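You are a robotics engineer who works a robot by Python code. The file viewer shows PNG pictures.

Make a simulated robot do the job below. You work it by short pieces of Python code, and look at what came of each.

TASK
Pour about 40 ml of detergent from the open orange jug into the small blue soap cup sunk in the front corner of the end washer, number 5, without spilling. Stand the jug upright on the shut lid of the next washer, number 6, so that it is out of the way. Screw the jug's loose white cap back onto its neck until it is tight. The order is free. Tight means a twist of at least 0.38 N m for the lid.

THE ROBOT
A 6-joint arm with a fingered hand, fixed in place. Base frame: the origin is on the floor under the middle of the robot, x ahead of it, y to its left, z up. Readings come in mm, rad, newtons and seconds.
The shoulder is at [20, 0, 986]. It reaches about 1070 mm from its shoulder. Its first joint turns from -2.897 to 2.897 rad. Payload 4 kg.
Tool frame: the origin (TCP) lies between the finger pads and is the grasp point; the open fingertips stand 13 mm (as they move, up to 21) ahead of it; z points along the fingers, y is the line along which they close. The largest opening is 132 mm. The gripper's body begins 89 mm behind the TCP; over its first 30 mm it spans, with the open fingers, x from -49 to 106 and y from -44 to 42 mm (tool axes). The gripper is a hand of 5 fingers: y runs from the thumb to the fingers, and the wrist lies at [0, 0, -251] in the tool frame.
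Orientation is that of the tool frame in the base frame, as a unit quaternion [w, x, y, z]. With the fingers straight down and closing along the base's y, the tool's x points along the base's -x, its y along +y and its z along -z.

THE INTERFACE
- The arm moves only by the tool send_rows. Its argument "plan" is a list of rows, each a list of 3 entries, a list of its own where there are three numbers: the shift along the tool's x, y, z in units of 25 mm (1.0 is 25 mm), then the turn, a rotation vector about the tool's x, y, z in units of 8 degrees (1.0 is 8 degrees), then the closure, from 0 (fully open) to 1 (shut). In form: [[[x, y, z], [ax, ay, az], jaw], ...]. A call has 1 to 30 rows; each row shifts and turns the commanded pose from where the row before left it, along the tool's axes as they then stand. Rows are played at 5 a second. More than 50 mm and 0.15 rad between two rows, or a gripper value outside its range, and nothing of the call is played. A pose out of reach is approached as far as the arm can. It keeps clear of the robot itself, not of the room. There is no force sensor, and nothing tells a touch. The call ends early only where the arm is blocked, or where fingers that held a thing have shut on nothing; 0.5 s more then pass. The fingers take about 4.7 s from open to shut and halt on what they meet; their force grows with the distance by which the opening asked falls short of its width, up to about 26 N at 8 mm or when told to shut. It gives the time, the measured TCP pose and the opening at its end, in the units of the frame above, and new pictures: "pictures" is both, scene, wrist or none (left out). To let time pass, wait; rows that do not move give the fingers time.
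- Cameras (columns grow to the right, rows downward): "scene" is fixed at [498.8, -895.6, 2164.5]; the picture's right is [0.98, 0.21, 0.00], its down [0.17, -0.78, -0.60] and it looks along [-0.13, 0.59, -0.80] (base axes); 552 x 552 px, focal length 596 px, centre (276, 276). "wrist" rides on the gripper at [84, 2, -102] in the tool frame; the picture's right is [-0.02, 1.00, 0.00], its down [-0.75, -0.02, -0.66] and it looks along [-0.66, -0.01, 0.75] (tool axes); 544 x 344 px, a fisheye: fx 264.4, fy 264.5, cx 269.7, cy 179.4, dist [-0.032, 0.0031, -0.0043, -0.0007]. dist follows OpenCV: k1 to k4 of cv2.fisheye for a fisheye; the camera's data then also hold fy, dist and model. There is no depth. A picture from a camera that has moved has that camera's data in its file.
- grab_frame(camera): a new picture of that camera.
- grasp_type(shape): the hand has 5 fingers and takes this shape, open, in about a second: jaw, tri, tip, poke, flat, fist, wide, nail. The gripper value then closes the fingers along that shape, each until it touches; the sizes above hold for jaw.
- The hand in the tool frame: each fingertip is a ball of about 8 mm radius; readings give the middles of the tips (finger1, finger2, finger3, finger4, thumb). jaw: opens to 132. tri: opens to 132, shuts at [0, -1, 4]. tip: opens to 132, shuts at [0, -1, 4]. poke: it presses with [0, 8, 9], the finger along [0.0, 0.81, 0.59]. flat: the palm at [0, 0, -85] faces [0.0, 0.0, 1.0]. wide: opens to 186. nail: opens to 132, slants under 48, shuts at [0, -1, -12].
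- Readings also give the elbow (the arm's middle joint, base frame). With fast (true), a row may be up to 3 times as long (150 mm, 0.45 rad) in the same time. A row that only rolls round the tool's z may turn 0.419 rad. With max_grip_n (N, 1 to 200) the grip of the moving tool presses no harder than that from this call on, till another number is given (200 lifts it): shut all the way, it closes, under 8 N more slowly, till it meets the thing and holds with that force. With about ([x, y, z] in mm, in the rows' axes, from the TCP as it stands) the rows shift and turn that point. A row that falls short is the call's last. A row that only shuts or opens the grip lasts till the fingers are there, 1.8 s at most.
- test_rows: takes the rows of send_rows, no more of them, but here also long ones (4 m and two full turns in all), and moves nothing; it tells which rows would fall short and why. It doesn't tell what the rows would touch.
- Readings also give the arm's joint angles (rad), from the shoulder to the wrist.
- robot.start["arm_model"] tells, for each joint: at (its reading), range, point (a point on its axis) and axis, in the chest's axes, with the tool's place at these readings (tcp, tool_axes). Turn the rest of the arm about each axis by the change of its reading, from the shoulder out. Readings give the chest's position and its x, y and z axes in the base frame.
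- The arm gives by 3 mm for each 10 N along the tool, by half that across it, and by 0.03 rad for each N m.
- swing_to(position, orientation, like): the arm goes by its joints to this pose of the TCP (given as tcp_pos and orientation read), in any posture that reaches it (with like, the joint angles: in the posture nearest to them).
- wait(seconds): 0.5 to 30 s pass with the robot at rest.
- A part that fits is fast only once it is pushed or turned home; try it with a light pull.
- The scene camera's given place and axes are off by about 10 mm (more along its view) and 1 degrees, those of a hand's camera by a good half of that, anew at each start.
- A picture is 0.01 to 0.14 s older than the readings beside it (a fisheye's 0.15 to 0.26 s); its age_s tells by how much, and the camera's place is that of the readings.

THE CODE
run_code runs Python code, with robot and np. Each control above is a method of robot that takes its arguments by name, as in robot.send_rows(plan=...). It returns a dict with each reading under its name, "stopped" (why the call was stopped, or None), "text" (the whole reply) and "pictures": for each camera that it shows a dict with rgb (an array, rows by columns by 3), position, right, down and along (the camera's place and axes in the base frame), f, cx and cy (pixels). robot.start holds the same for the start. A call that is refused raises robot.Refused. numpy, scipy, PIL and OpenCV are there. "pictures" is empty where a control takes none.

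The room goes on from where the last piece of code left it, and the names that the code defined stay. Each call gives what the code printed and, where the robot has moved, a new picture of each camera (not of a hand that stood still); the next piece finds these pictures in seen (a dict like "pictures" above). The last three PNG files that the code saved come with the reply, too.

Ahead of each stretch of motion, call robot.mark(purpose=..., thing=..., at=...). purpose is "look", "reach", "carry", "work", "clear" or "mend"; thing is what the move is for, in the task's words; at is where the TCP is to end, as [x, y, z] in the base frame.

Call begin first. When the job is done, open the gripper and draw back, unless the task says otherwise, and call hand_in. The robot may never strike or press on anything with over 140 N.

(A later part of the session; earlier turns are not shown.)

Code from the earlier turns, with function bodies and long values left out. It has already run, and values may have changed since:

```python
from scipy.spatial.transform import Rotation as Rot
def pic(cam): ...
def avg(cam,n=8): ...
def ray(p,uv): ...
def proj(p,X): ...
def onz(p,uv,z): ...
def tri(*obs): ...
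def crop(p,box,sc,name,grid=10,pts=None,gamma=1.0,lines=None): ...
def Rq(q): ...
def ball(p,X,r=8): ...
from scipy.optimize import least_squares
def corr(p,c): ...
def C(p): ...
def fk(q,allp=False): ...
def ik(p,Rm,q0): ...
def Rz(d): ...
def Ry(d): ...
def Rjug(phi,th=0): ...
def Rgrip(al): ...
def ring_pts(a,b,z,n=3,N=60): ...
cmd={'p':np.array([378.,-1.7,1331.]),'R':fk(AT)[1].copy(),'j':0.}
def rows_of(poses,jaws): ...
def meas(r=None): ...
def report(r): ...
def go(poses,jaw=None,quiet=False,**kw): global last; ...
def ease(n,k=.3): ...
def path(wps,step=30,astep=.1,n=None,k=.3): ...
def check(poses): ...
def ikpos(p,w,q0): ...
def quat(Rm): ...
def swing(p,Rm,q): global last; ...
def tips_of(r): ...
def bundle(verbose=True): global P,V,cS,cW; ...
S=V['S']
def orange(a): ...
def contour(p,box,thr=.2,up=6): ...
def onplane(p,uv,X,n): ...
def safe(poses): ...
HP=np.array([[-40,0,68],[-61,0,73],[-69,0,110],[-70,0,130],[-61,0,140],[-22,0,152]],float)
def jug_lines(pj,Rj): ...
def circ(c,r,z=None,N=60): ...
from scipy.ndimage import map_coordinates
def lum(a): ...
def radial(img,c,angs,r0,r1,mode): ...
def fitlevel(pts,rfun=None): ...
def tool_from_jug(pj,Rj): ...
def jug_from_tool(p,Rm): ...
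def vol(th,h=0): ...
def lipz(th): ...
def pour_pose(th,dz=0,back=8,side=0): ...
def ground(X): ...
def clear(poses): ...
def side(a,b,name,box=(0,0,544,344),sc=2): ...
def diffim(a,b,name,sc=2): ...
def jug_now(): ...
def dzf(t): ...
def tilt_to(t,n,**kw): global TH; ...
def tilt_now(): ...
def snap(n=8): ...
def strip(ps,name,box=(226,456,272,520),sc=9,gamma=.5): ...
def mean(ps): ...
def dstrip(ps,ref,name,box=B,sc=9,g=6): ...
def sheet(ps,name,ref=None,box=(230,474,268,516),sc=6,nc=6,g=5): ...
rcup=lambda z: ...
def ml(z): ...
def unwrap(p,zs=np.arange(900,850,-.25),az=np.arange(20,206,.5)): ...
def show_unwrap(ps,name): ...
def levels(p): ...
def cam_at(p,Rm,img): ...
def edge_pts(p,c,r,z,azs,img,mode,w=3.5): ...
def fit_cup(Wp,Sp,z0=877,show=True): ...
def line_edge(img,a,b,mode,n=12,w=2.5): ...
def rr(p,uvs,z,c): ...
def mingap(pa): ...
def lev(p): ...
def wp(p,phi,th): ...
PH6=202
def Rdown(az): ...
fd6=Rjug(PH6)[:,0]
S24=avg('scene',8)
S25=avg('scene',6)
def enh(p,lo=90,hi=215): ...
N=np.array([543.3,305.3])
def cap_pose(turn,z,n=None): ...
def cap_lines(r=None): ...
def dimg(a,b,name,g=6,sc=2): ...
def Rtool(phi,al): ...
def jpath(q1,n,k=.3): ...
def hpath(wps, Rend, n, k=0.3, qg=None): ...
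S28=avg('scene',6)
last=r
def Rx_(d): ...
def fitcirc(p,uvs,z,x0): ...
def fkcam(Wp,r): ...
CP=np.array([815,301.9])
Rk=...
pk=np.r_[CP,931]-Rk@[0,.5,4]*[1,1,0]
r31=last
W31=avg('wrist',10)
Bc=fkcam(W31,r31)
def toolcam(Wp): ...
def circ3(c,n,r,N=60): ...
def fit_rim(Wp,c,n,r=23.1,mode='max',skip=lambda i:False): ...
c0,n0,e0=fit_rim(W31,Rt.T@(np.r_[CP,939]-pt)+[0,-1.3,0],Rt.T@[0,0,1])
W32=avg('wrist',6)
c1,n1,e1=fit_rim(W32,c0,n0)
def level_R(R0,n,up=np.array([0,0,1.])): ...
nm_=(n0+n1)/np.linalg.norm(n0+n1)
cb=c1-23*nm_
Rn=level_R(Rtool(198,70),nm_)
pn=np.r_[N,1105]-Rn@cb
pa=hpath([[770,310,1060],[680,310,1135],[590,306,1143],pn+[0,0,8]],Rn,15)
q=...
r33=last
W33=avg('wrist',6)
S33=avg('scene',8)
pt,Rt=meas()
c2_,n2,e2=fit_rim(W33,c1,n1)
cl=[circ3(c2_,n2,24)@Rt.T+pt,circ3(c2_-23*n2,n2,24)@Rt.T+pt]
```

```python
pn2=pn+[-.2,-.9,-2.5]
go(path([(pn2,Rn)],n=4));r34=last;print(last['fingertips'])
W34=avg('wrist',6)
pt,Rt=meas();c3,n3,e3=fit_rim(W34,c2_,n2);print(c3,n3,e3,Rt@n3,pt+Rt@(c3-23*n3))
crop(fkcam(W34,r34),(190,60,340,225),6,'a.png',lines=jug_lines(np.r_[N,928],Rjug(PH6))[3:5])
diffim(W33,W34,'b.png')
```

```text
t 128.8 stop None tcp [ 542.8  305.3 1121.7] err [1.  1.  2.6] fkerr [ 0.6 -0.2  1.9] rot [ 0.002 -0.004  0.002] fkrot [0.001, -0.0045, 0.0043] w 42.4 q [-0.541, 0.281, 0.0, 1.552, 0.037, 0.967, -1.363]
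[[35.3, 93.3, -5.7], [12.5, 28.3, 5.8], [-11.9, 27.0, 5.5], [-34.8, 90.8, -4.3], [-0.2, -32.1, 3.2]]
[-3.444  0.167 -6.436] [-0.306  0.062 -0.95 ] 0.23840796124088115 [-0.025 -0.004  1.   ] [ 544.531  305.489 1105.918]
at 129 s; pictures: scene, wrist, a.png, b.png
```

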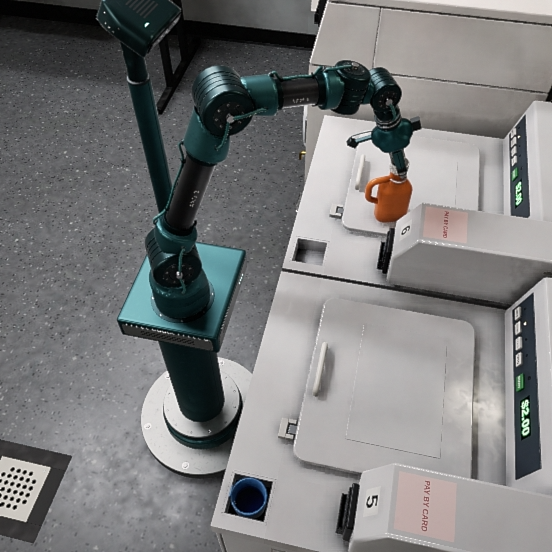

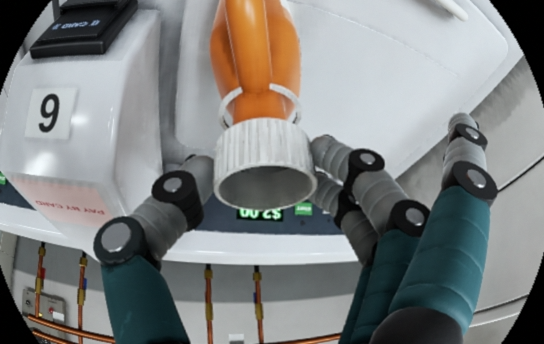

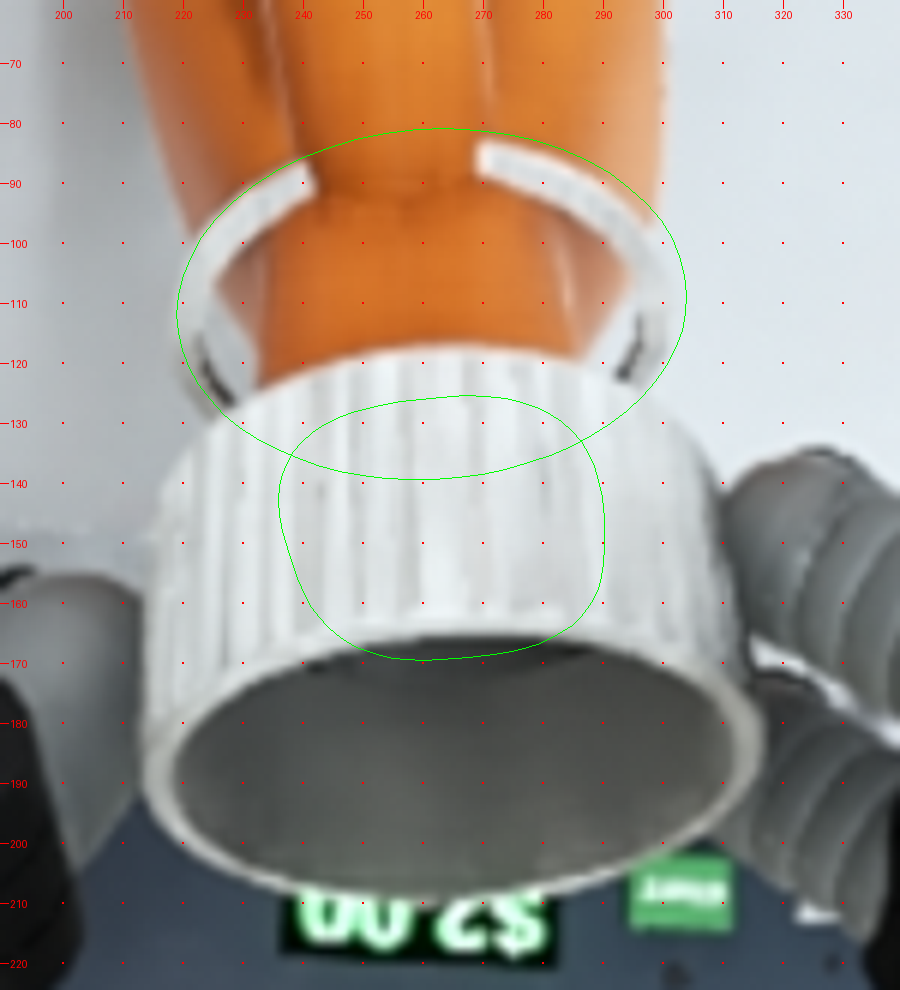

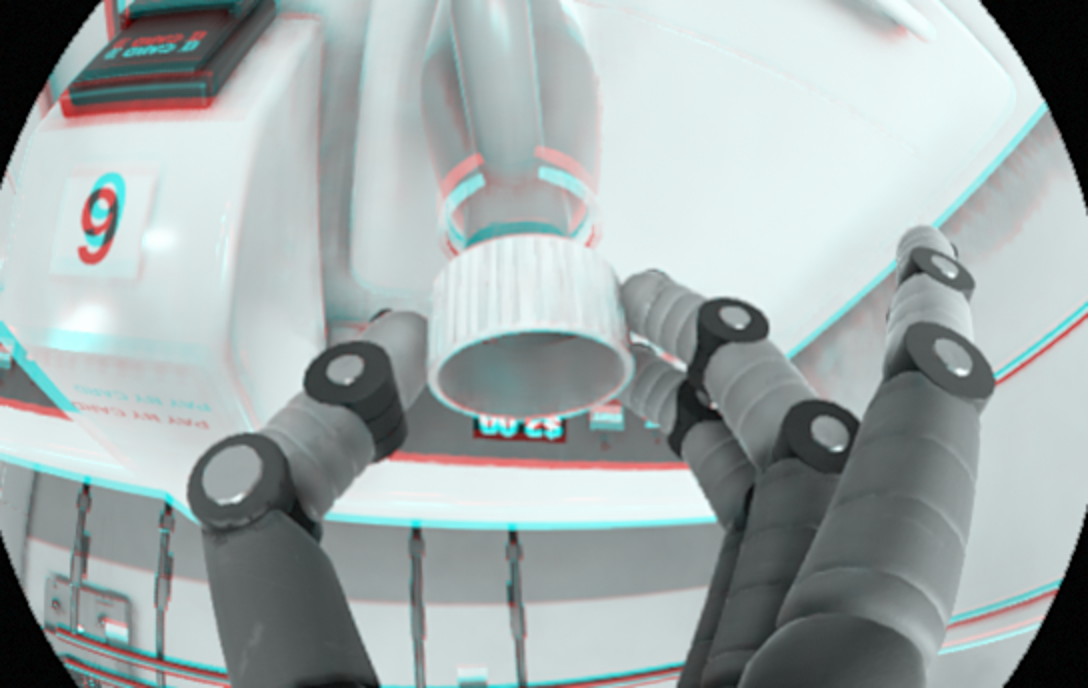

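```python
go([(pn2+[0,0,1.2],Rn)]*3,[1,.43,.43]);print(last['fingertips'])
W35=avg('wrist',6);r35=last
pt,Rt=meas();c4,n4,e4=fit_rim(W35,c3,n3);print(c4,n4,e4,Rt@n4,pt+Rt@(c4-11.5*n4))
Bc=fkcam(W35,r35);e=edge_pts(Bc,N,23,1128.5,list(range(-110,150,6)),lum(W35['rgb']),'max',3.5)
for z in (1127,1128.5,1130): print(z,*fitcirc(Bc,e,z,[*N,23]))
def Rside(roll,al=0): return Rtool(PH6,al)@Rz(roll)
CC=np.r_[N,1117.]
ph=CC-4*fd6
qg=[-.6,0.1,0,2.45,.2,-1,1.6]
print(ik(ph,Rside(180),qg),ik(ph-[0,0,23],Rside(0),[-.6,0.1,0,2.45,.2,-1,-1.4]))
pa1=path([(cmd['p']-25*Rn[:,2],Rn)],n=2,k=.5)
ts=ease(17,.25);pa=[]
from scipy.interpolate import PchipInterpolator as PI
Rrel=Rot.from_matrix(Rside(0,70).T@Rn).as_rotvec()
for t in ts:
    p=PI([0,.2,.5,.75,1],[cmd['p'],ph-22*fd6+[0,0,62],ph-30*fd6+[0,0,82],ph-26*fd6+[0,0,55],ph-10*fd6+[0,0,0]])(t)
    ro=PI([0,.12,.45,.78,1],[0,0,90,180,180])(t);al=PI([0,.1,.55,.9,1],[70,68,35,2,0])(t)
    pa.append((p,Rside(float(ro),float(al))@Rot.from_rotvec(Rrel*max(0,1-t/.4)).as_matrix()))
def resample(f,step=25,astep=.135):
    tt=np.linspace(0,1,400);P_=[f(t) for t in tt]
    d=np.r_[0,np.cumsum([max(np.linalg.norm(a[0]-b[0])/step,Rot.from_matrix(a[1].T@b[1]).magnitude()/astep)+1e-6 for a,b in zip(P_[:-1],P_[1:])])]
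    n=int(np.ceil(d[-1]))+2;v=np.ones(n);v[[0,-1]]=.35;v[[1,-2]]=.7;c=np.cumsum(v)/v.sum()
    return [f(t) for t in np.interp(c*d[-1],d,tt)]
p_s=cmd['p'].copy()
def f1(t):
    p=PI([0,.2,.5,.75,1],[p_s,ph-22*fd6+[0,0,62],ph-30*fd6+[0,0,82],ph-26*fd6+[0,0,55],ph-10*fd6+[0,0,0]])(t)
    ro=PI([0,.12,.45,.78,1],[0,0,90,180,180])(t);al=PI([0,.1,.55,.9,1],[70,68,35,2,0])(t)
    return p,Rside(float(ro),float(al))@Rot.from_rotvec(Rrel*max(0,1-t/.4)).as_matrix()
pa=resample(f1,25,.145);print(len(pa))
def hand_pts(w):
    L_=[]
    def seg(a,b,r): L_.extend([np.r_[x,r] for x in np.linspace(a,b,6)])
    seg([0,-w/2-10,3],[0,-max(w/2+22,56),-45],11);seg([0,-max(w/2+22,56),-45],[0,-28,-85],12)
    for x in (12,-12): seg([x,w/2+8,5],[x,max(w/2+22,52),-42],9);seg([x,max(w/2+22,52),-42],[x,26,-88],9)
    for x in (35,-35): seg([x,98,-8],[x,26,-88],10);seg([x,88,-2],[x,26,-88],10)
    seg([40,0,-102],[88,0,-102],18)
    for y in (-25,0,25): seg([-45,y,-93],[45,y,-93],8)
    return np.array(L_)
def obst_dist(X,capz=1129):
    Y=(X-np.r_[N,928])@Rjug(PH6);out={}
    rr_=np.hypot(Y[:,0],Y[:,1])
    out['cap']=np.hypot(np.maximum(rr_-24,0),np.maximum(X[:,2]-capz,0))
    Hh=np.concatenate([np.linspace(a,b,12) for a,b in zip(HP[:-1],HP[1:])]);Hh[:,2]=np.minimum(Hh[:,2],147)
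    out['handle']=np.linalg.norm(Y[:,None]-Hh,axis=2).min(1)-9
    top=np.where(X[:,0]>612,X[:,2]-1099,((X[:,2]-1099)*62+(612-X[:,0])*75)/97.3);top=np.maximum(top,X[:,2]-1099)
    out['box']=np.hypot(np.maximum(np.maximum(top,525-X[:,0]),0),np.maximum(X[:,1]-207,0))
    return out
def hand_check(pa,w,capz=1129):
    q=last['joint angles'];H=hand_pts(w)
    for p,Rm in pa:
        q,e=ik(p,Rm,q);d=obst_dist(p+H[:,:3]@Rm.T,capz)
        print(p.round(),q.round(2),round(e,1),{k:round(float((v-H[:,3]).min())) for k,v in d.items()})
hand_check(pa,75)
```

```text
t 130.7 stop None tcp [ 542.7  303.8 1120.9] err [ 0.9 -0.5  0.6] fkerr [ 0.4 -0.3 -0.6] rot [ 0.001 -0.002  0.004] fkrot [0.0019, -0.0006, 0.0043] w 74.1 q [-0.541, 0.283, 0.0, 1.552, 0.037, 0.969, -1.363]
[[35.3, 103.6, -12.0], [11.9, 45.1, 5.0], [-11.7, 44.9, 4.3], [-34.8, 101.8, -12.0], [-0.6, -47.2, 3.4]]
[-3.445  0.292 -8.119] [-0.306  0.055 -0.951] 0.3148925917717733 [-0.021 -0.012  1.   ] [ 543.572  303.888 1118.205]
1127 [546.44 305.88  24.82] 1.51
1128.5 [543.58 304.94  24.16] 1.47
1130 [540.73 304.    23.5 ] 1.43
(array([-0.813,  0.329,  0.   ,  2.414,  0.868, -0.993,  2.35 ]), np.float64(6.008973140385782e-13)) (array([-0.839,  0.418,  0.   ,  2.442,  1.054, -1.041, -0.582]), np.float64(2.9656685607211524e-13))
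29
[ 539.  303. 1128.] [-0.54  0.27  0.    1.55  0.04  0.98 -1.37] 0.0 {'cap': 13, 'handle': 49, 'box': 68}
[ 533.  301. 1144.] [-0.55  0.24  0.    1.54  0.06  1.   -1.39] 0.0 {'cap': 16, 'handle': 60, 'box': 78}
[ 524.  297. 1167.] [-0.57  0.2   0.    1.55  0.09  0.99 -1.41] 0.0 {'cap': 33, 'handle': 79, 'box': 95}
[ 519.  296. 1179.] [-0.58  0.16  0.    1.59  0.12  0.94 -1.29] 0.0 {'cap': 42, 'handle': 87, 'box': 106}
[ 518.  295. 1182.] [-0.59  0.14  0.    1.62  0.13  0.89 -1.16] 0.0 {'cap': 45, 'handle': 87, 'box': 111}
[ 517.  295. 1185.] [-0.6   0.12  0.    1.65  0.14  0.85 -1.02] 0.0 {'cap': 46, 'handle': 86, 'box': 116}
[ 516.  294. 1188.] [-0.6   0.1   0.    1.68  0.15  0.8  -0.88] 0.0 {'cap': 47, 'handle': 84, 'box': 120}
[ 515.  294. 1190.] [-0.61  0.09  0.    1.7   0.17  0.76 -0.74] 0.0 {'cap': 47, 'handle': 82, 'box': 124}
[ 514.  294. 1192.] [-0.62  0.07  0.    1.73  0.18  0.72 -0.6 ] 0.0 {'cap': 46, 'handle': 80, 'box': 128}
[ 514.  293. 1194.] [-0.63  0.06  0.    1.75  0.19  0.67 -0.46] 0.0 {'cap': 45, 'handle': 77, 'box': 132}
[ 513.  293. 1195.] [-0.63  0.04  0.    1.78  0.2   0.62 -0.32] 0.0 {'cap': 45, 'handle': 75, 'box': 136}
[ 513.  293. 1196.] [-0.64  0.03  0.    1.81  0.2   0.58 -0.18] 0.0 {'cap': 44, 'handle': 73, 'box': 140}
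[ 512.  293. 1198.] [-0.65  0.02  0.    1.84  0.21  0.52 -0.04] 0.0 {'cap': 42, 'handle': 72, 'box': 143}
[ 512.  293. 1198.] [-0.65  0.    0.    1.88  0.22  0.46  0.11] 0.0 {'cap': 41, 'handle': 71, 'box': 147}
[ 512.  293. 1199.] [-0.66 -0.01  0.    1.91  0.22  0.4   0.25] 0.0 {'cap': 40, 'handle': 70, 'box': 145}
[ 512.  293. 1199.] [-0.67 -0.02  0.    1.94  0.23  0.34  0.39] 0.0 {'cap': 39, 'handle': 71, 'box': 141}
[ 512.  293. 1199.] [-0.67 -0.02  0.    1.97  0.24  0.28  0.54] 0.0 {'cap': 39, 'handle': 72, 'box': 138}
[ 512.  293. 1197.] [-0.68 -0.03  0.    2.    0.24  0.23  0.69] 0.0 {'cap': 39, 'handle': 73, 'box': 134}
[ 512.  293. 1196.] [-0.68 -0.03  0.    2.03  0.25  0.17  0.83] 0.0 {'cap': 39, 'handle': 75, 'box': 126}
[ 512.  293. 1194.] [-0.69 -0.04  0.    2.06  0.26  0.11  0.98] 0.0 {'cap': 39, 'handle': 78, 'box': 113}
[ 513.  293. 1191.] [-0.69 -0.04  0.    2.09  0.27  0.03  1.13] 0.0 {'cap': 40, 'handle': 80, 'box': 105}
[ 513.  293. 1188.] [-0.7  -0.03  0.    2.13  0.28 -0.05  1.28] 0.0 {'cap': 41, 'handle': 83, 'box': 99}
[ 514.  293. 1185.] [-0.71 -0.03  0.    2.17  0.3  -0.15  1.43] 0.0 {'cap': 42, 'handle': 85, 'box': 93}
[ 514.  294. 1180.] [-0.72 -0.02  0.    2.22  0.33 -0.26  1.59] 0.0 {'cap': 42, 'handle': 87, 'box': 85}
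[ 515.  294. 1175.] [-0.73  0.01  0.    2.27  0.37 -0.4   1.76] 0.0 {'cap': 37, 'handle': 83, 'box': 76}
[ 517.  295. 1164.] [-0.76  0.07  0.    2.35  0.47 -0.64  1.93] 0.0 {'cap': 27, 'handle': 70, 'box': 62}
[ 523.  297. 1142.] [-0.81  0.2   0.    2.42  0.71 -0.89  2.17] 0.0 {'cap': 16, 'handle': 45, 'box': 41}
[ 528.  299. 1125.] [-0.83  0.29  0.    2.44  0.86 -0.97  2.34] 0.0 {'cap': 14, 'handle': 29, 'box': 27}
[ 530.  300. 1117.] [-0.83  0.33  0.    2.44  0.93 -0.99  2.41] 0.0 {'cap': 13, 'handle': 23, 'box': 20}
at 131 s; pictures: scene, wrist
```

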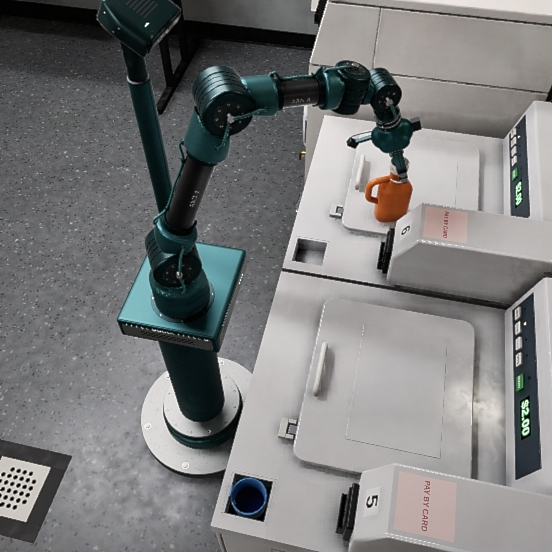

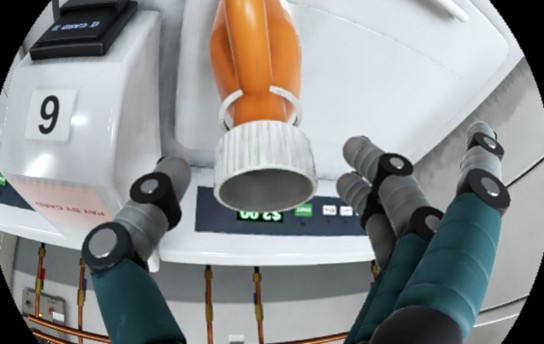

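```python
PHS=204;fds=Rjug(PHS)[:,0]
def Rside(roll,al=0): return Rtool(PHS,al)@Rz(roll)
CC=np.array([543.5,304.6,1117.8]);ph=CC-4*fds
Rrel=Rot.from_matrix(Rside(0,70).T@Rn).as_rotvec()
def f1(t):
    p=PI([0,.2,.5,.75,1],[p_s,ph-18*fds+[0,0,48],ph-26*fds+[0,0,68],ph-22*fds+[0,0,45],ph-3*fds])(t)
    ro=PI([0,.1,.45,.8,1],[0,0,90,180,180])(t);al=PI([0,.1,.5,.88,1],[70,67,35,2,0])(t)
    return p,Rside(float(ro),float(al))@Rot.from_rotvec(Rrel*max(0,1-t/.4)).as_matrix()
pa=resample(f1,22,.145)
def minclear(pa,w,capz=1130,keys=('cap','handle','box')):
    H=hand_pts(w);return {k:round(min(float((obst_dist(p+H[:,:3]@Rm.T,capz)[k]-H[:,3]).min()) for p,Rm in pa),1) for k in keys}
mc=minclear(pa,75);print(len(pa),mc);assert min(mc.values())>10
robot.mark(purpose='mend',thing='white cap, side grip to turn it over',at=ph.round().tolist())
go(safe(pa));r36=last;print(last['fingertips'])
W36=avg('wrist',8);S36=avg('scene',8)
pt,Rt=meas();c5,n5,e5=fit_rim(W36,Rt.T@(CC+[0,0,11.5]-pt),Rt.T@[0,0,1]);print(c5,n5,e5,Rt@n5,c5-11.5*n5,pt+Rt@(c5-11.5*n5))
crop(toolcam(W36),(150,70,400,250),5,'a.png',lines=[circ3(c5,n5,24),circ3(c5-23*n5,n5,24)])
crop(C(S36),(355,135,430,205),14,'b.png',gamma=.8,grid=5,lines=[circ(CC,24,1129.3),circ(CC,24,1106.3)]+[ball(S,t) for t in tips_of(last)])
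```

```text
28 {'cap': 12.0, 'handle': 16.7, 'box': 12.4}
t 136.7 stop None tcp [ 536.7  302.5 1117.5] err [-0.4  0.7 -0.3] fkerr [-0.1  1.1 -0.3] rot [ 0.001 -0.002 -0.001] fkrot [0.0012, -0.0037, -0.0003] w 74.1 q [-0.768, 0.297, 0.0, 2.423, 0.721, -1.028, 2.217]
[[34.9, 102.2, -12.3], [11.9, 45.1, 5.0], [-11.7, 44.9, 4.3], [-34.8, 101.8, -12.0], [-0.6, -47.2, 3.4]]
[ 8.133 -0.505  6.289] [ 1.     0.004 -0.007] 0.05709624902553756 [-0.003 -0.005  1.   ] [-3.367 -0.554  6.365] [ 542.281  305.598 1114.122]
at 137 s; pictures: scene, wrist, a.png, b.png
```

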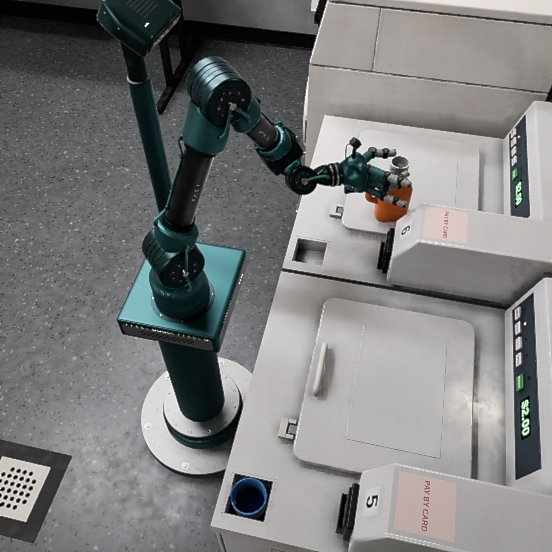

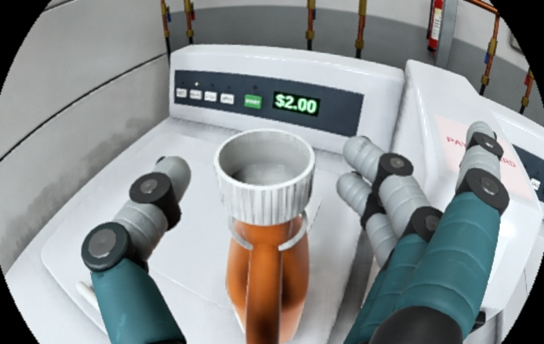

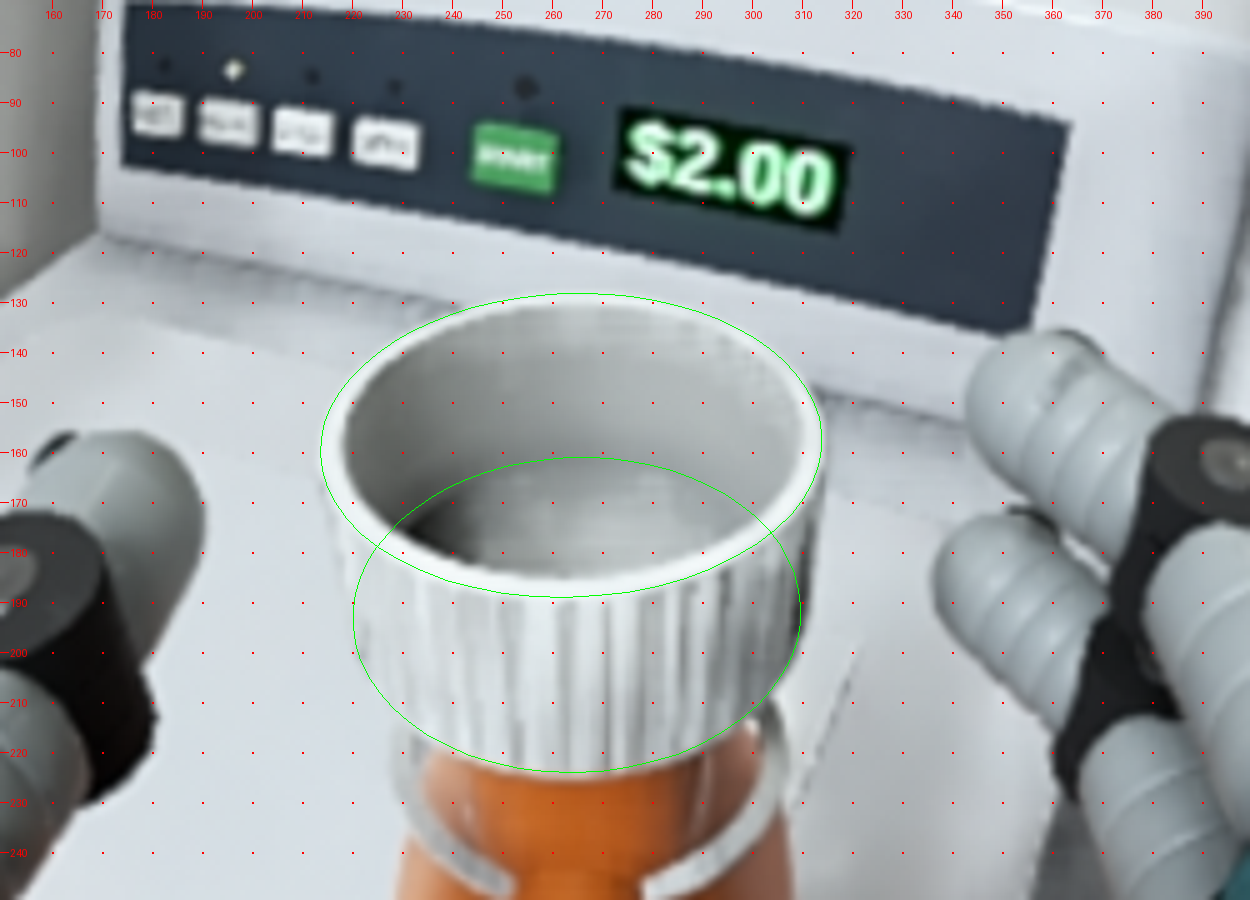

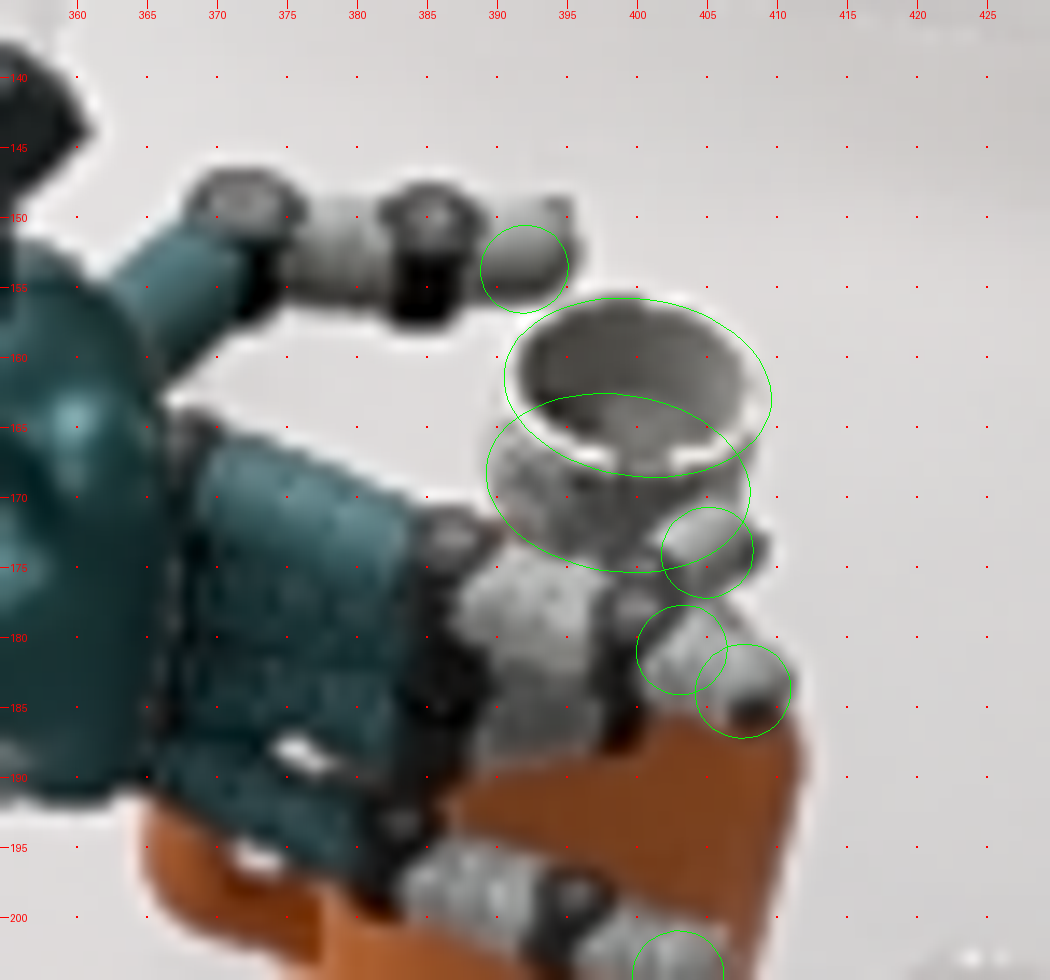

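```python
tp=np.array([[12,45,5],[-12,45,5],[0,-47,3.]])
print(proj(toolcam(W36),tp))
crop(toolcam(W36),(320,120,400,210),10,'a.png',lines=[ball(toolcam(W36),t) for t in tp])
crop(toolcam(W36),(140,140,210,210),10,'b.png',lines=[ball(toolcam(W36),tp[2],9.6)])
for nm,Wp,r,c,n in (('A',W35,r35,c4,n4),('B',W36,r36,c5,n5)):
    pf,Rf=fk(np.array(r['joint angles']));print(nm,pf-[0,0,.5]+Rf@(c-11.5*n))
```

```text
[[357.865 148.821]
 [349.399 185.379]
 [173.709 172.951]]
A [ 543.057  304.116 1116.426]
B [ 542.549  305.971 1113.589]
at 137 s; pictures: a.png, b.png
```

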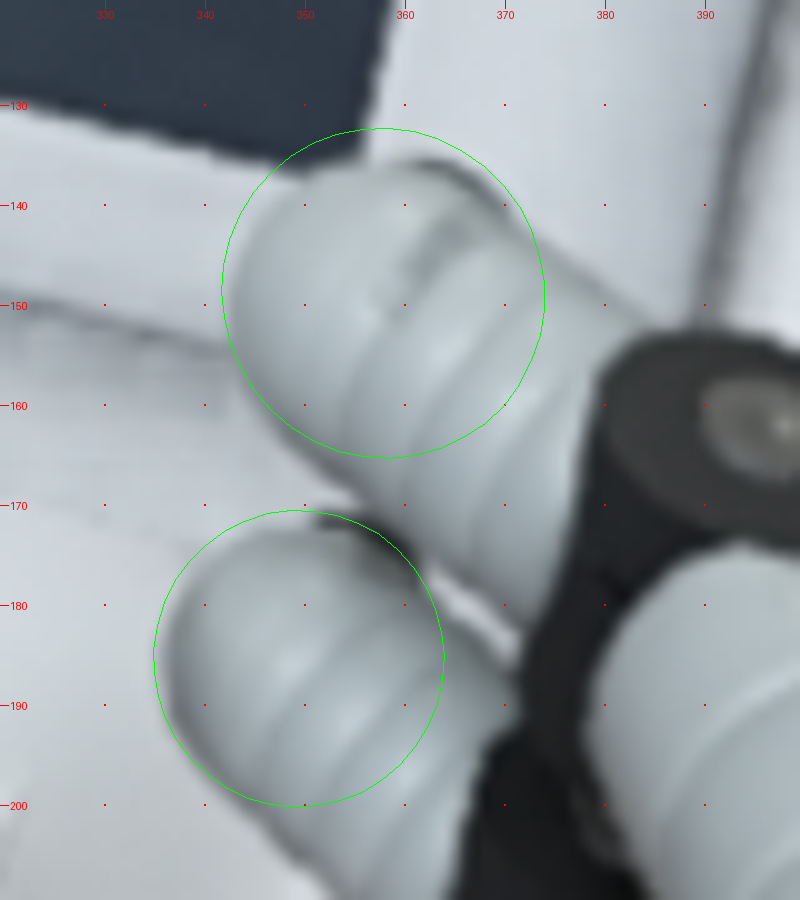

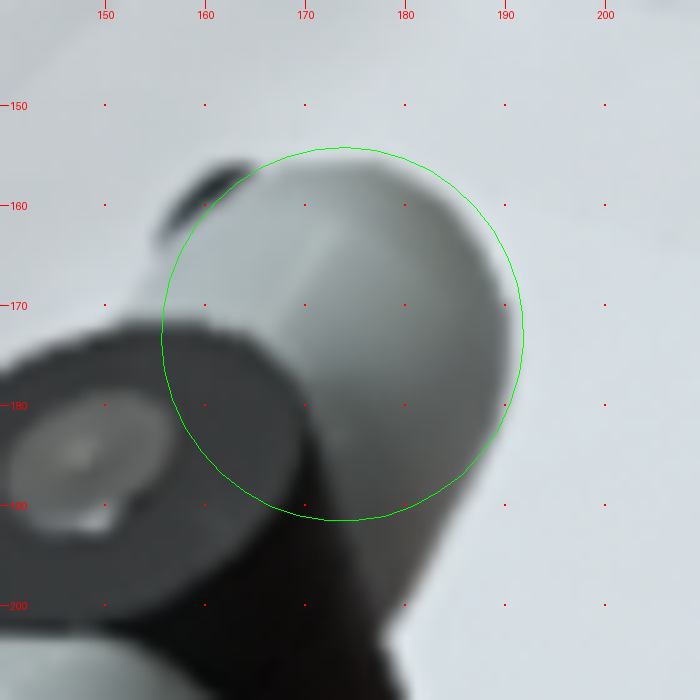

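```python
Rs=Rside(180);ps_=cmd['p']+Rs@[-2.6,-1.0,3.0]
pa=path([(ps_,Rs)],n=3)
go(pa+[pa[-1]]*2,[.48,.52,.56,1,1],max_grip_n=3);r37=last;print(last['fingertips'])
W37=avg('wrist',6)
pt,Rt=meas();c6,n6,e6=fit_rim(W37,[10.5,0,3.3],n5);print(c6,n6,e6,Rt@n6,c6-11.5*n6,pt+Rt@(c6-11.5*n6))
crop(toolcam(W37),(150,70,400,250),5,'a.png',lines=[circ3(c6,n6,24),circ3(c6-23*n6,n6,24)])
```

```text
t 139.4 stop None tcp [ 539.9  302.7 1115.9] err [ 0.5 -1.2  0.7] fkerr [ 0.8 -0.2  0.4] rot [-0.001 -0.002 -0.004] fkrot [-0.0017, -0.0034, -0.0026] w 43.9 q [-0.766, 0.307, 0.0, 2.416, 0.726, -1.03, 2.22]
[[35.0, 96.3, -6.8], [11.9, 28.2, 5.1], [-12.8, 28.8, 4.9], [-35.4, 94.8, -6.2], [0.1, -33.1, 2.9]]
[11.329 -1.574  1.448] [ 1.     0.005 -0.011] 0.071763593519659 [-0.008 -0.005  1.   ] [-0.17  -1.628  1.579] [ 540.683  304.828 1115.72 ]
at 139 s; pictures: scene, wrist, a.png
```

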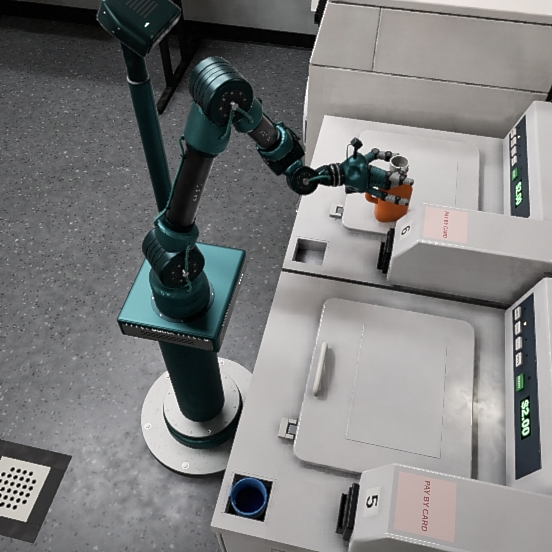

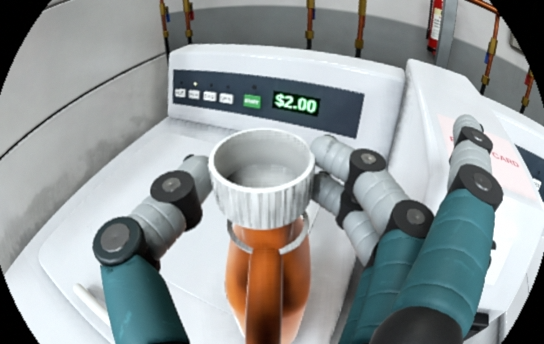

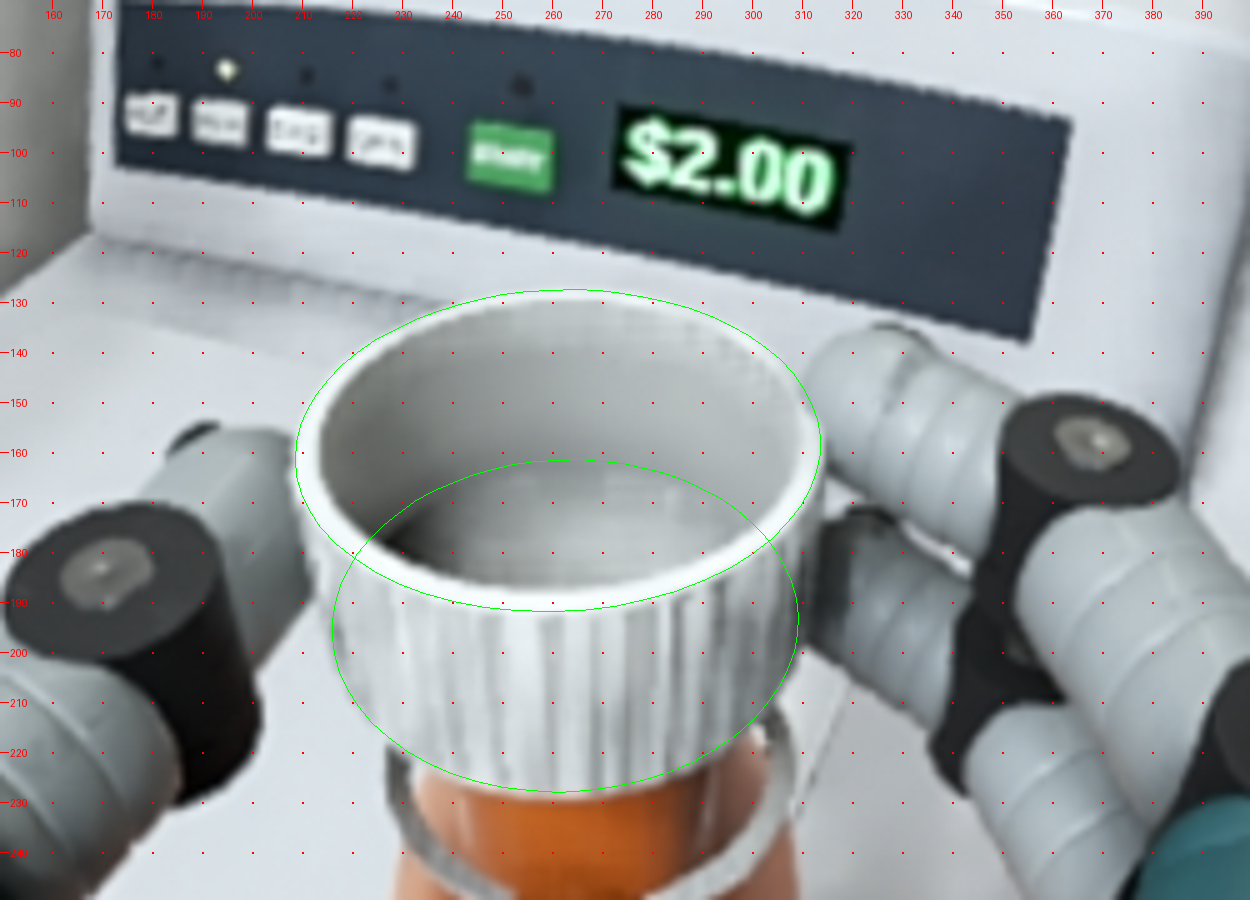

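```python
cm6=c6-11.5*n6+[1.0,0,.7]
NN=np.array([543.,305.])
R0_=Rside(0);p_dn=np.r_[NN,1104.3+8+11.5]-R0_@cm6
p_up=ps_+[0,0,53]
up=path([(p_up,Rs)],n=4)
rolls=[(p_up,Rside(180*(1-t))) for t in np.cumsum([.5,.85,1,1,1,1,1,1,.85,.5])/8.7]
dn=[(p_up+(p_dn-p_up)*t,R0_) for t in ease(4)]
print(minclear(rolls,44,1105),minclear(dn+[(p_dn-[0,0,30],R0_)],44,1105,('handle','box')));safe(up+rolls+dn)
robot.mark(purpose='mend',thing='white cap, turned over and set on the neck of the jug',at=(p_dn-[0,0,26]).round().tolist())
r=go(up);Wt=pic('wrist');c7,n7,e7=fit_rim(Wt,c6,n6);print(c7,n7,e7)
assert r['stopped'] is None and np.linalg.norm(c7-c6)<2.5
go(rolls+dn);r38=last;print(last['fingertips'])
W38=avg('wrist',8);S38=avg('scene',8)
pt,Rt=meas();c8,n8,e8=fit_rim(W38,c6,n6);print(c8,n8,e8,Rt@n8,pt+Rt@c8)
crop(fkcam(W38,r38),(170,40,380,250),5,'a.png',gamma=.7,lines=[circ3(c6,n6,24)@Rt.T+pt]+jug_lines(np.r_[NN,927],Rjug(PH6))[3:5])
crop(C(S38),(365,140,430,200),16,'b.png',gamma=.8,grid=5,lines=jug_lines(np.r_[NN,927],Rjug(PH6))[4:5])
```

```text
{'cap': 6.8, 'handle': 15.5, 'box': 51.5} {'handle': 7.8, 'box': 60.7}
t 140.7 stop None tcp [ 540.4  304.8 1168.6] err [1.  0.9 0.4] fkerr [0.4 0.4 0.2] rot [-0.001 -0.002 -0.001] fkrot [-0.0024, -0.0035, -0.0026] w 43.9 q [-0.723, 0.168, 0.0, 2.349, 0.494, -0.881, 1.963]
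[11.288 -1.515  1.375] [ 1.     0.007 -0.006] 0.10233164556998986
t 143.9 stop None tcp [ 540.   305.4 1125.4] err [-0.3 -0.2  0.8] fkerr [-0.4  0.7  0.3] rot [-0.     0.004  0.004] fkrot [-0.0022, 0.0038, 0.0048] w 43.9 q [-0.757, 0.278, 0.0, 2.402, 0.661, -1.004, -0.984]
[[34.8, 90.0, -3.7], [11.9, 28.2, 5.1], [-12.8, 28.8, 4.9], [-34.7, 90.2, -3.1], [0.1, -33.1, 2.9]]
[ 24.082  -0.989 -14.359] [ 0.998 -0.066 -0.013] 0.29696475453601323 [ 0.01  -0.064 -0.998] [ 527.171  298.701 1101.366]
at 144 s; pictures: scene, wrist, a.png, b.png
```

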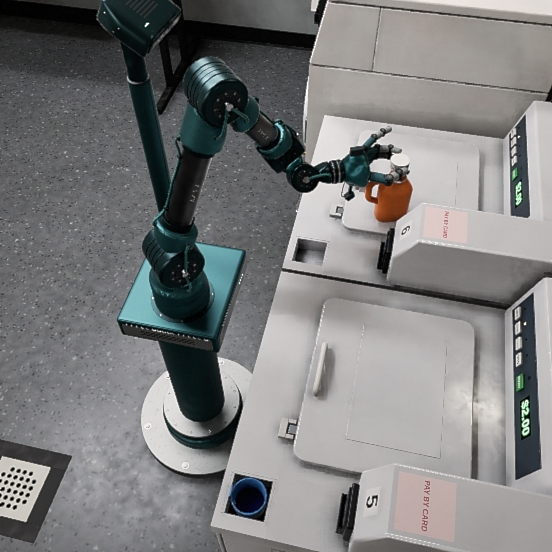

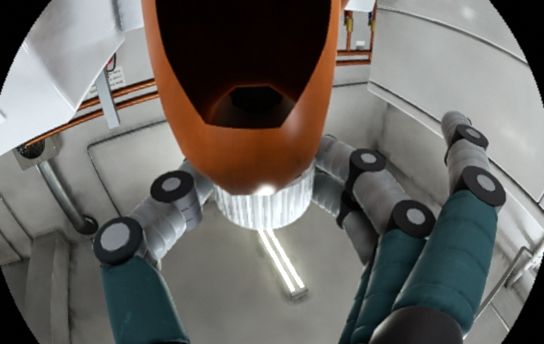

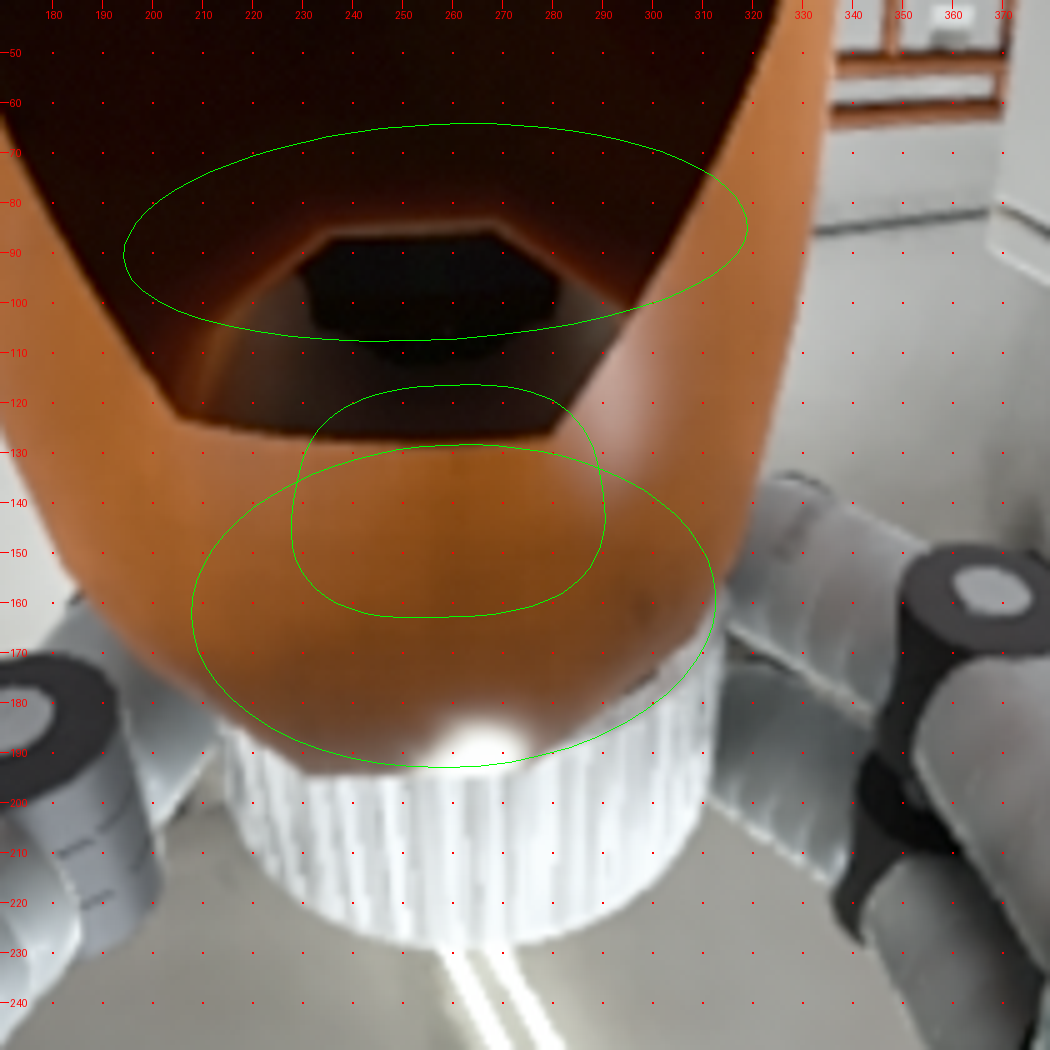

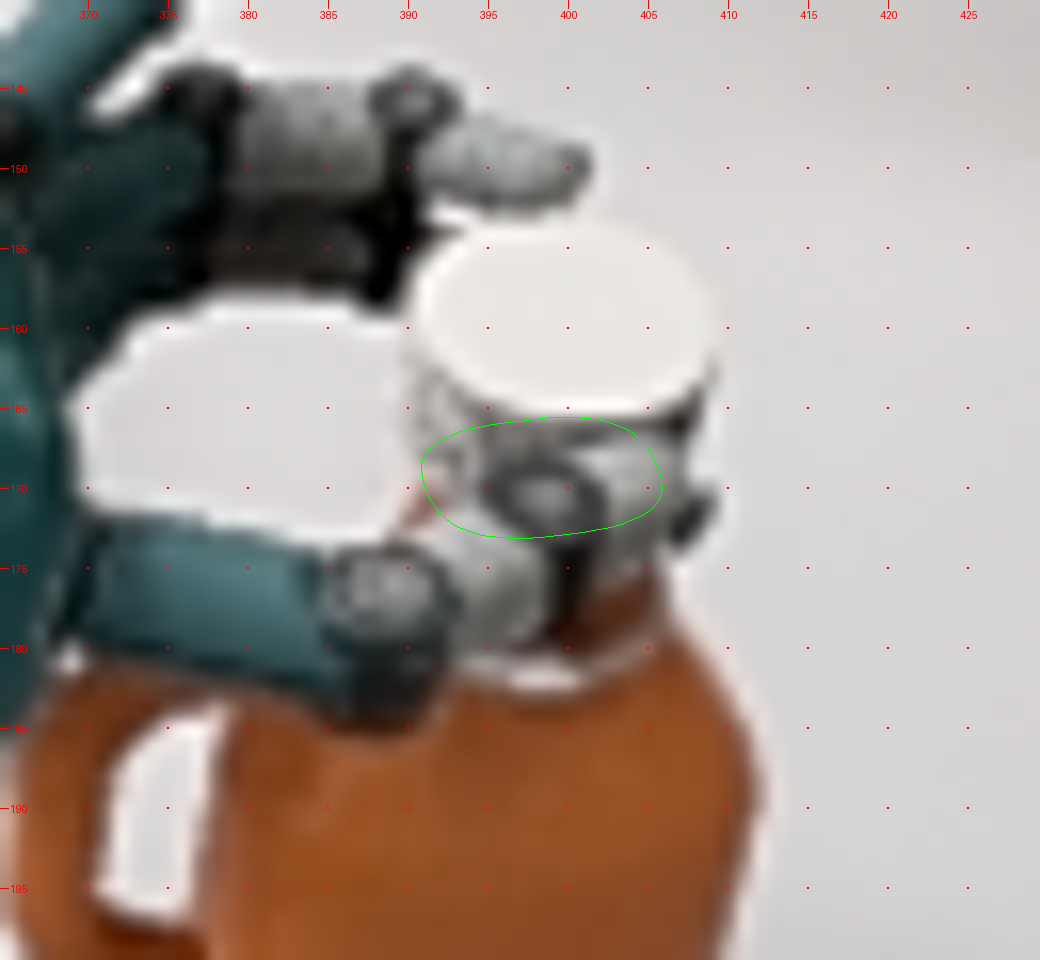

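```python
S38=mean([S38,avg('scene',8)]);Ys=lum(S38['rgb'])
pf,Rf=fk(np.array(last['joint angles']));capw=(pf-[0,0,.5]+pt)/2+Rt@cm6;print('cap mid by arm',capw)
zt=capw[2]+11.5
e=edge_pts(S,capw[:2],23.7,zt,range(0,360,10),Ys,-1,1.5);print('cap top by scene',fitcirc(S,e,zt,[543,305,24]))
# mouth outline in the unobstructed scene picture
Yj=lum(mean([S24,S25,S28])['rgb'])
ml_=ring_pts(18.5,12.8,0,3,41)[:-1]@Rjug(201).T
U=proj(S,ml_+[543.3,305,1104.3]);pts=[];nns=[];tt=np.arange(-1.5,1.5,.05)
for i,u in enumerate(U):
    tg=U[(i+1)%40]-U[i-1];tg/=np.linalg.norm(tg);nn=np.array([tg[1],-tg[0]]);nn*=np.sign(nn@(u-U.mean(0)))
    pr=map_coordinates(Yj,[u[1]+tt*nn[1],u[0]+tt*nn[0]],order=3);pts.append(u+tt[np.argmax(np.gradient(pr))]*nn);nns.append(nn)
o=least_squares(lambda x:((proj(S,ml_*x[2]+[x[0],x[1],1104.3])-pts)*nns).sum(1),[543,305,1],loss='soft_l1',f_scale=.2);print('mouth by scene',o.x,o.fun.std())
e=edge_pts(S,N,23,1079.3,range(225,325,8),Yj,'max',1.5);X=np.array([onz(S,uv,1079.3) for uv in e]);print('ring by scene',least_squares(lambda x:np.hypot(*(X[:,:2]-x).T)-23.3,N).x)
for nm,Wp,r in (('33',W33,r33),('34',W34,r34),('35',W35,r35),('36',W36,r36),('37',W37,r37)):
    Bc=fkcam(Wp,r);Bc['position']=Bc['position']+meas(r)[1]@[1,0,.7]
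    e=edge_pts(Bc,N,23,1079.3,list(range(130,178,5))+list(range(228,275,5)),Wp['rgb'][...,2],-1,5)
    X=np.array([onz(Bc,uv,1079.3) for uv in e]);print(nm,least_squares(lambda x:np.hypot(*(X[:,:2]-x).T)-24.3,N,loss='soft_l1',f_scale=.3).x)
```

```text
cap mid by arm [ 542.662  305.253 1124.073]
cap top by scene (array([541.33, 308.1 ,  23.86]), np.float64(0.62))
mouth by scene [544.539 308.106   1.038] 0.34108527168710795
ring by scene [544.469 309.547]
33 [542.201 304.97 ]
34 [543.164 304.465]
35 [543.611 303.896]
36 [543.006 305.474]
37 [544.384 303.47 ]
at 144 s; pictures: none, as the robot has not moved
```

```python
p_c=p_dn+[1.9,-.2,0]
go(path([(p_c+[0,0,-4],R0_),(p_c+[0,0,-13],R0_)],n=4));print(last['fingertips'])
W39=avg('wrist',3);S39=avg('scene',6)
side(S38,S39,'a.png',box=(360,140,420,225),sc=10)
```

```text
t 144.9 stop None tcp [ 542.9  306.  1112.2] err [0.7 0.6 0.6] fkerr [-0.1  0.5  0.5] rot [-0.001  0.003  0.005] fkrot [-0.0006, 0.0038, 0.004] w 43.9 q [-0.766, 0.319, 0.0, 2.412, 0.731, -1.037, -0.908]
[[34.8, 90.0, -3.7], [11.9, 28.2, 5.1], [-12.8, 28.8, 4.9], [-34.7, 90.2, -3.1], [0.1, -33.1, 2.9]]
at 145 s; pictures: scene, wrist, a.png
```

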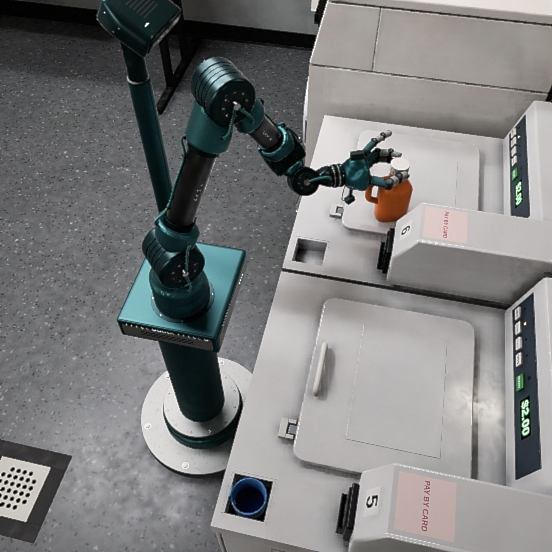

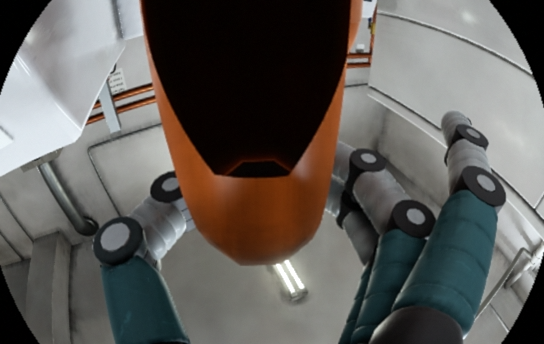

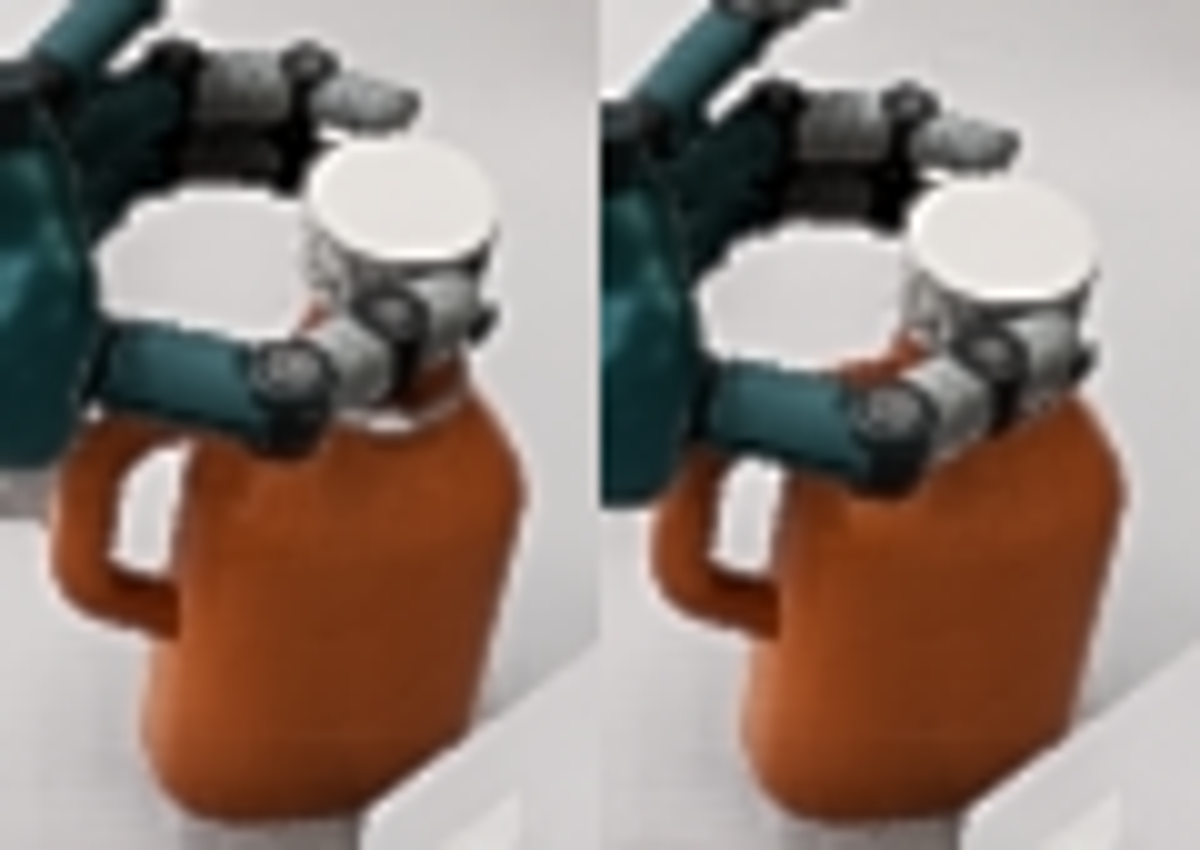

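```python
go(path([(p_c+[0,0,-26],R0_)],n=4));print(last['fingertips'])
S40=avg('scene',6)
side(S39,S40,'a.png',box=(360,140,420,225),sc=10)
```

```text
t 145.9 stop None tcp [ 541.   306.5 1100. ] err [-1.2  1.1  1.4] fkerr [-0.5  0.4  1.5] rot [-0.001  0.001  0.002] fkrot [-0.0016, 0.0009, 0.0033] w 43.9 q [-0.784, 0.365, 0.0, 2.428, 0.838, -1.072, -0.794]
[[34.8, 90.0, -3.7], [11.9, 28.2, 5.1], [-12.8, 28.8, 4.9], [-34.7, 90.2, -3.1], [0.1, -33.1, 2.9]]
at 146 s; pictures: scene, wrist, a.png
```

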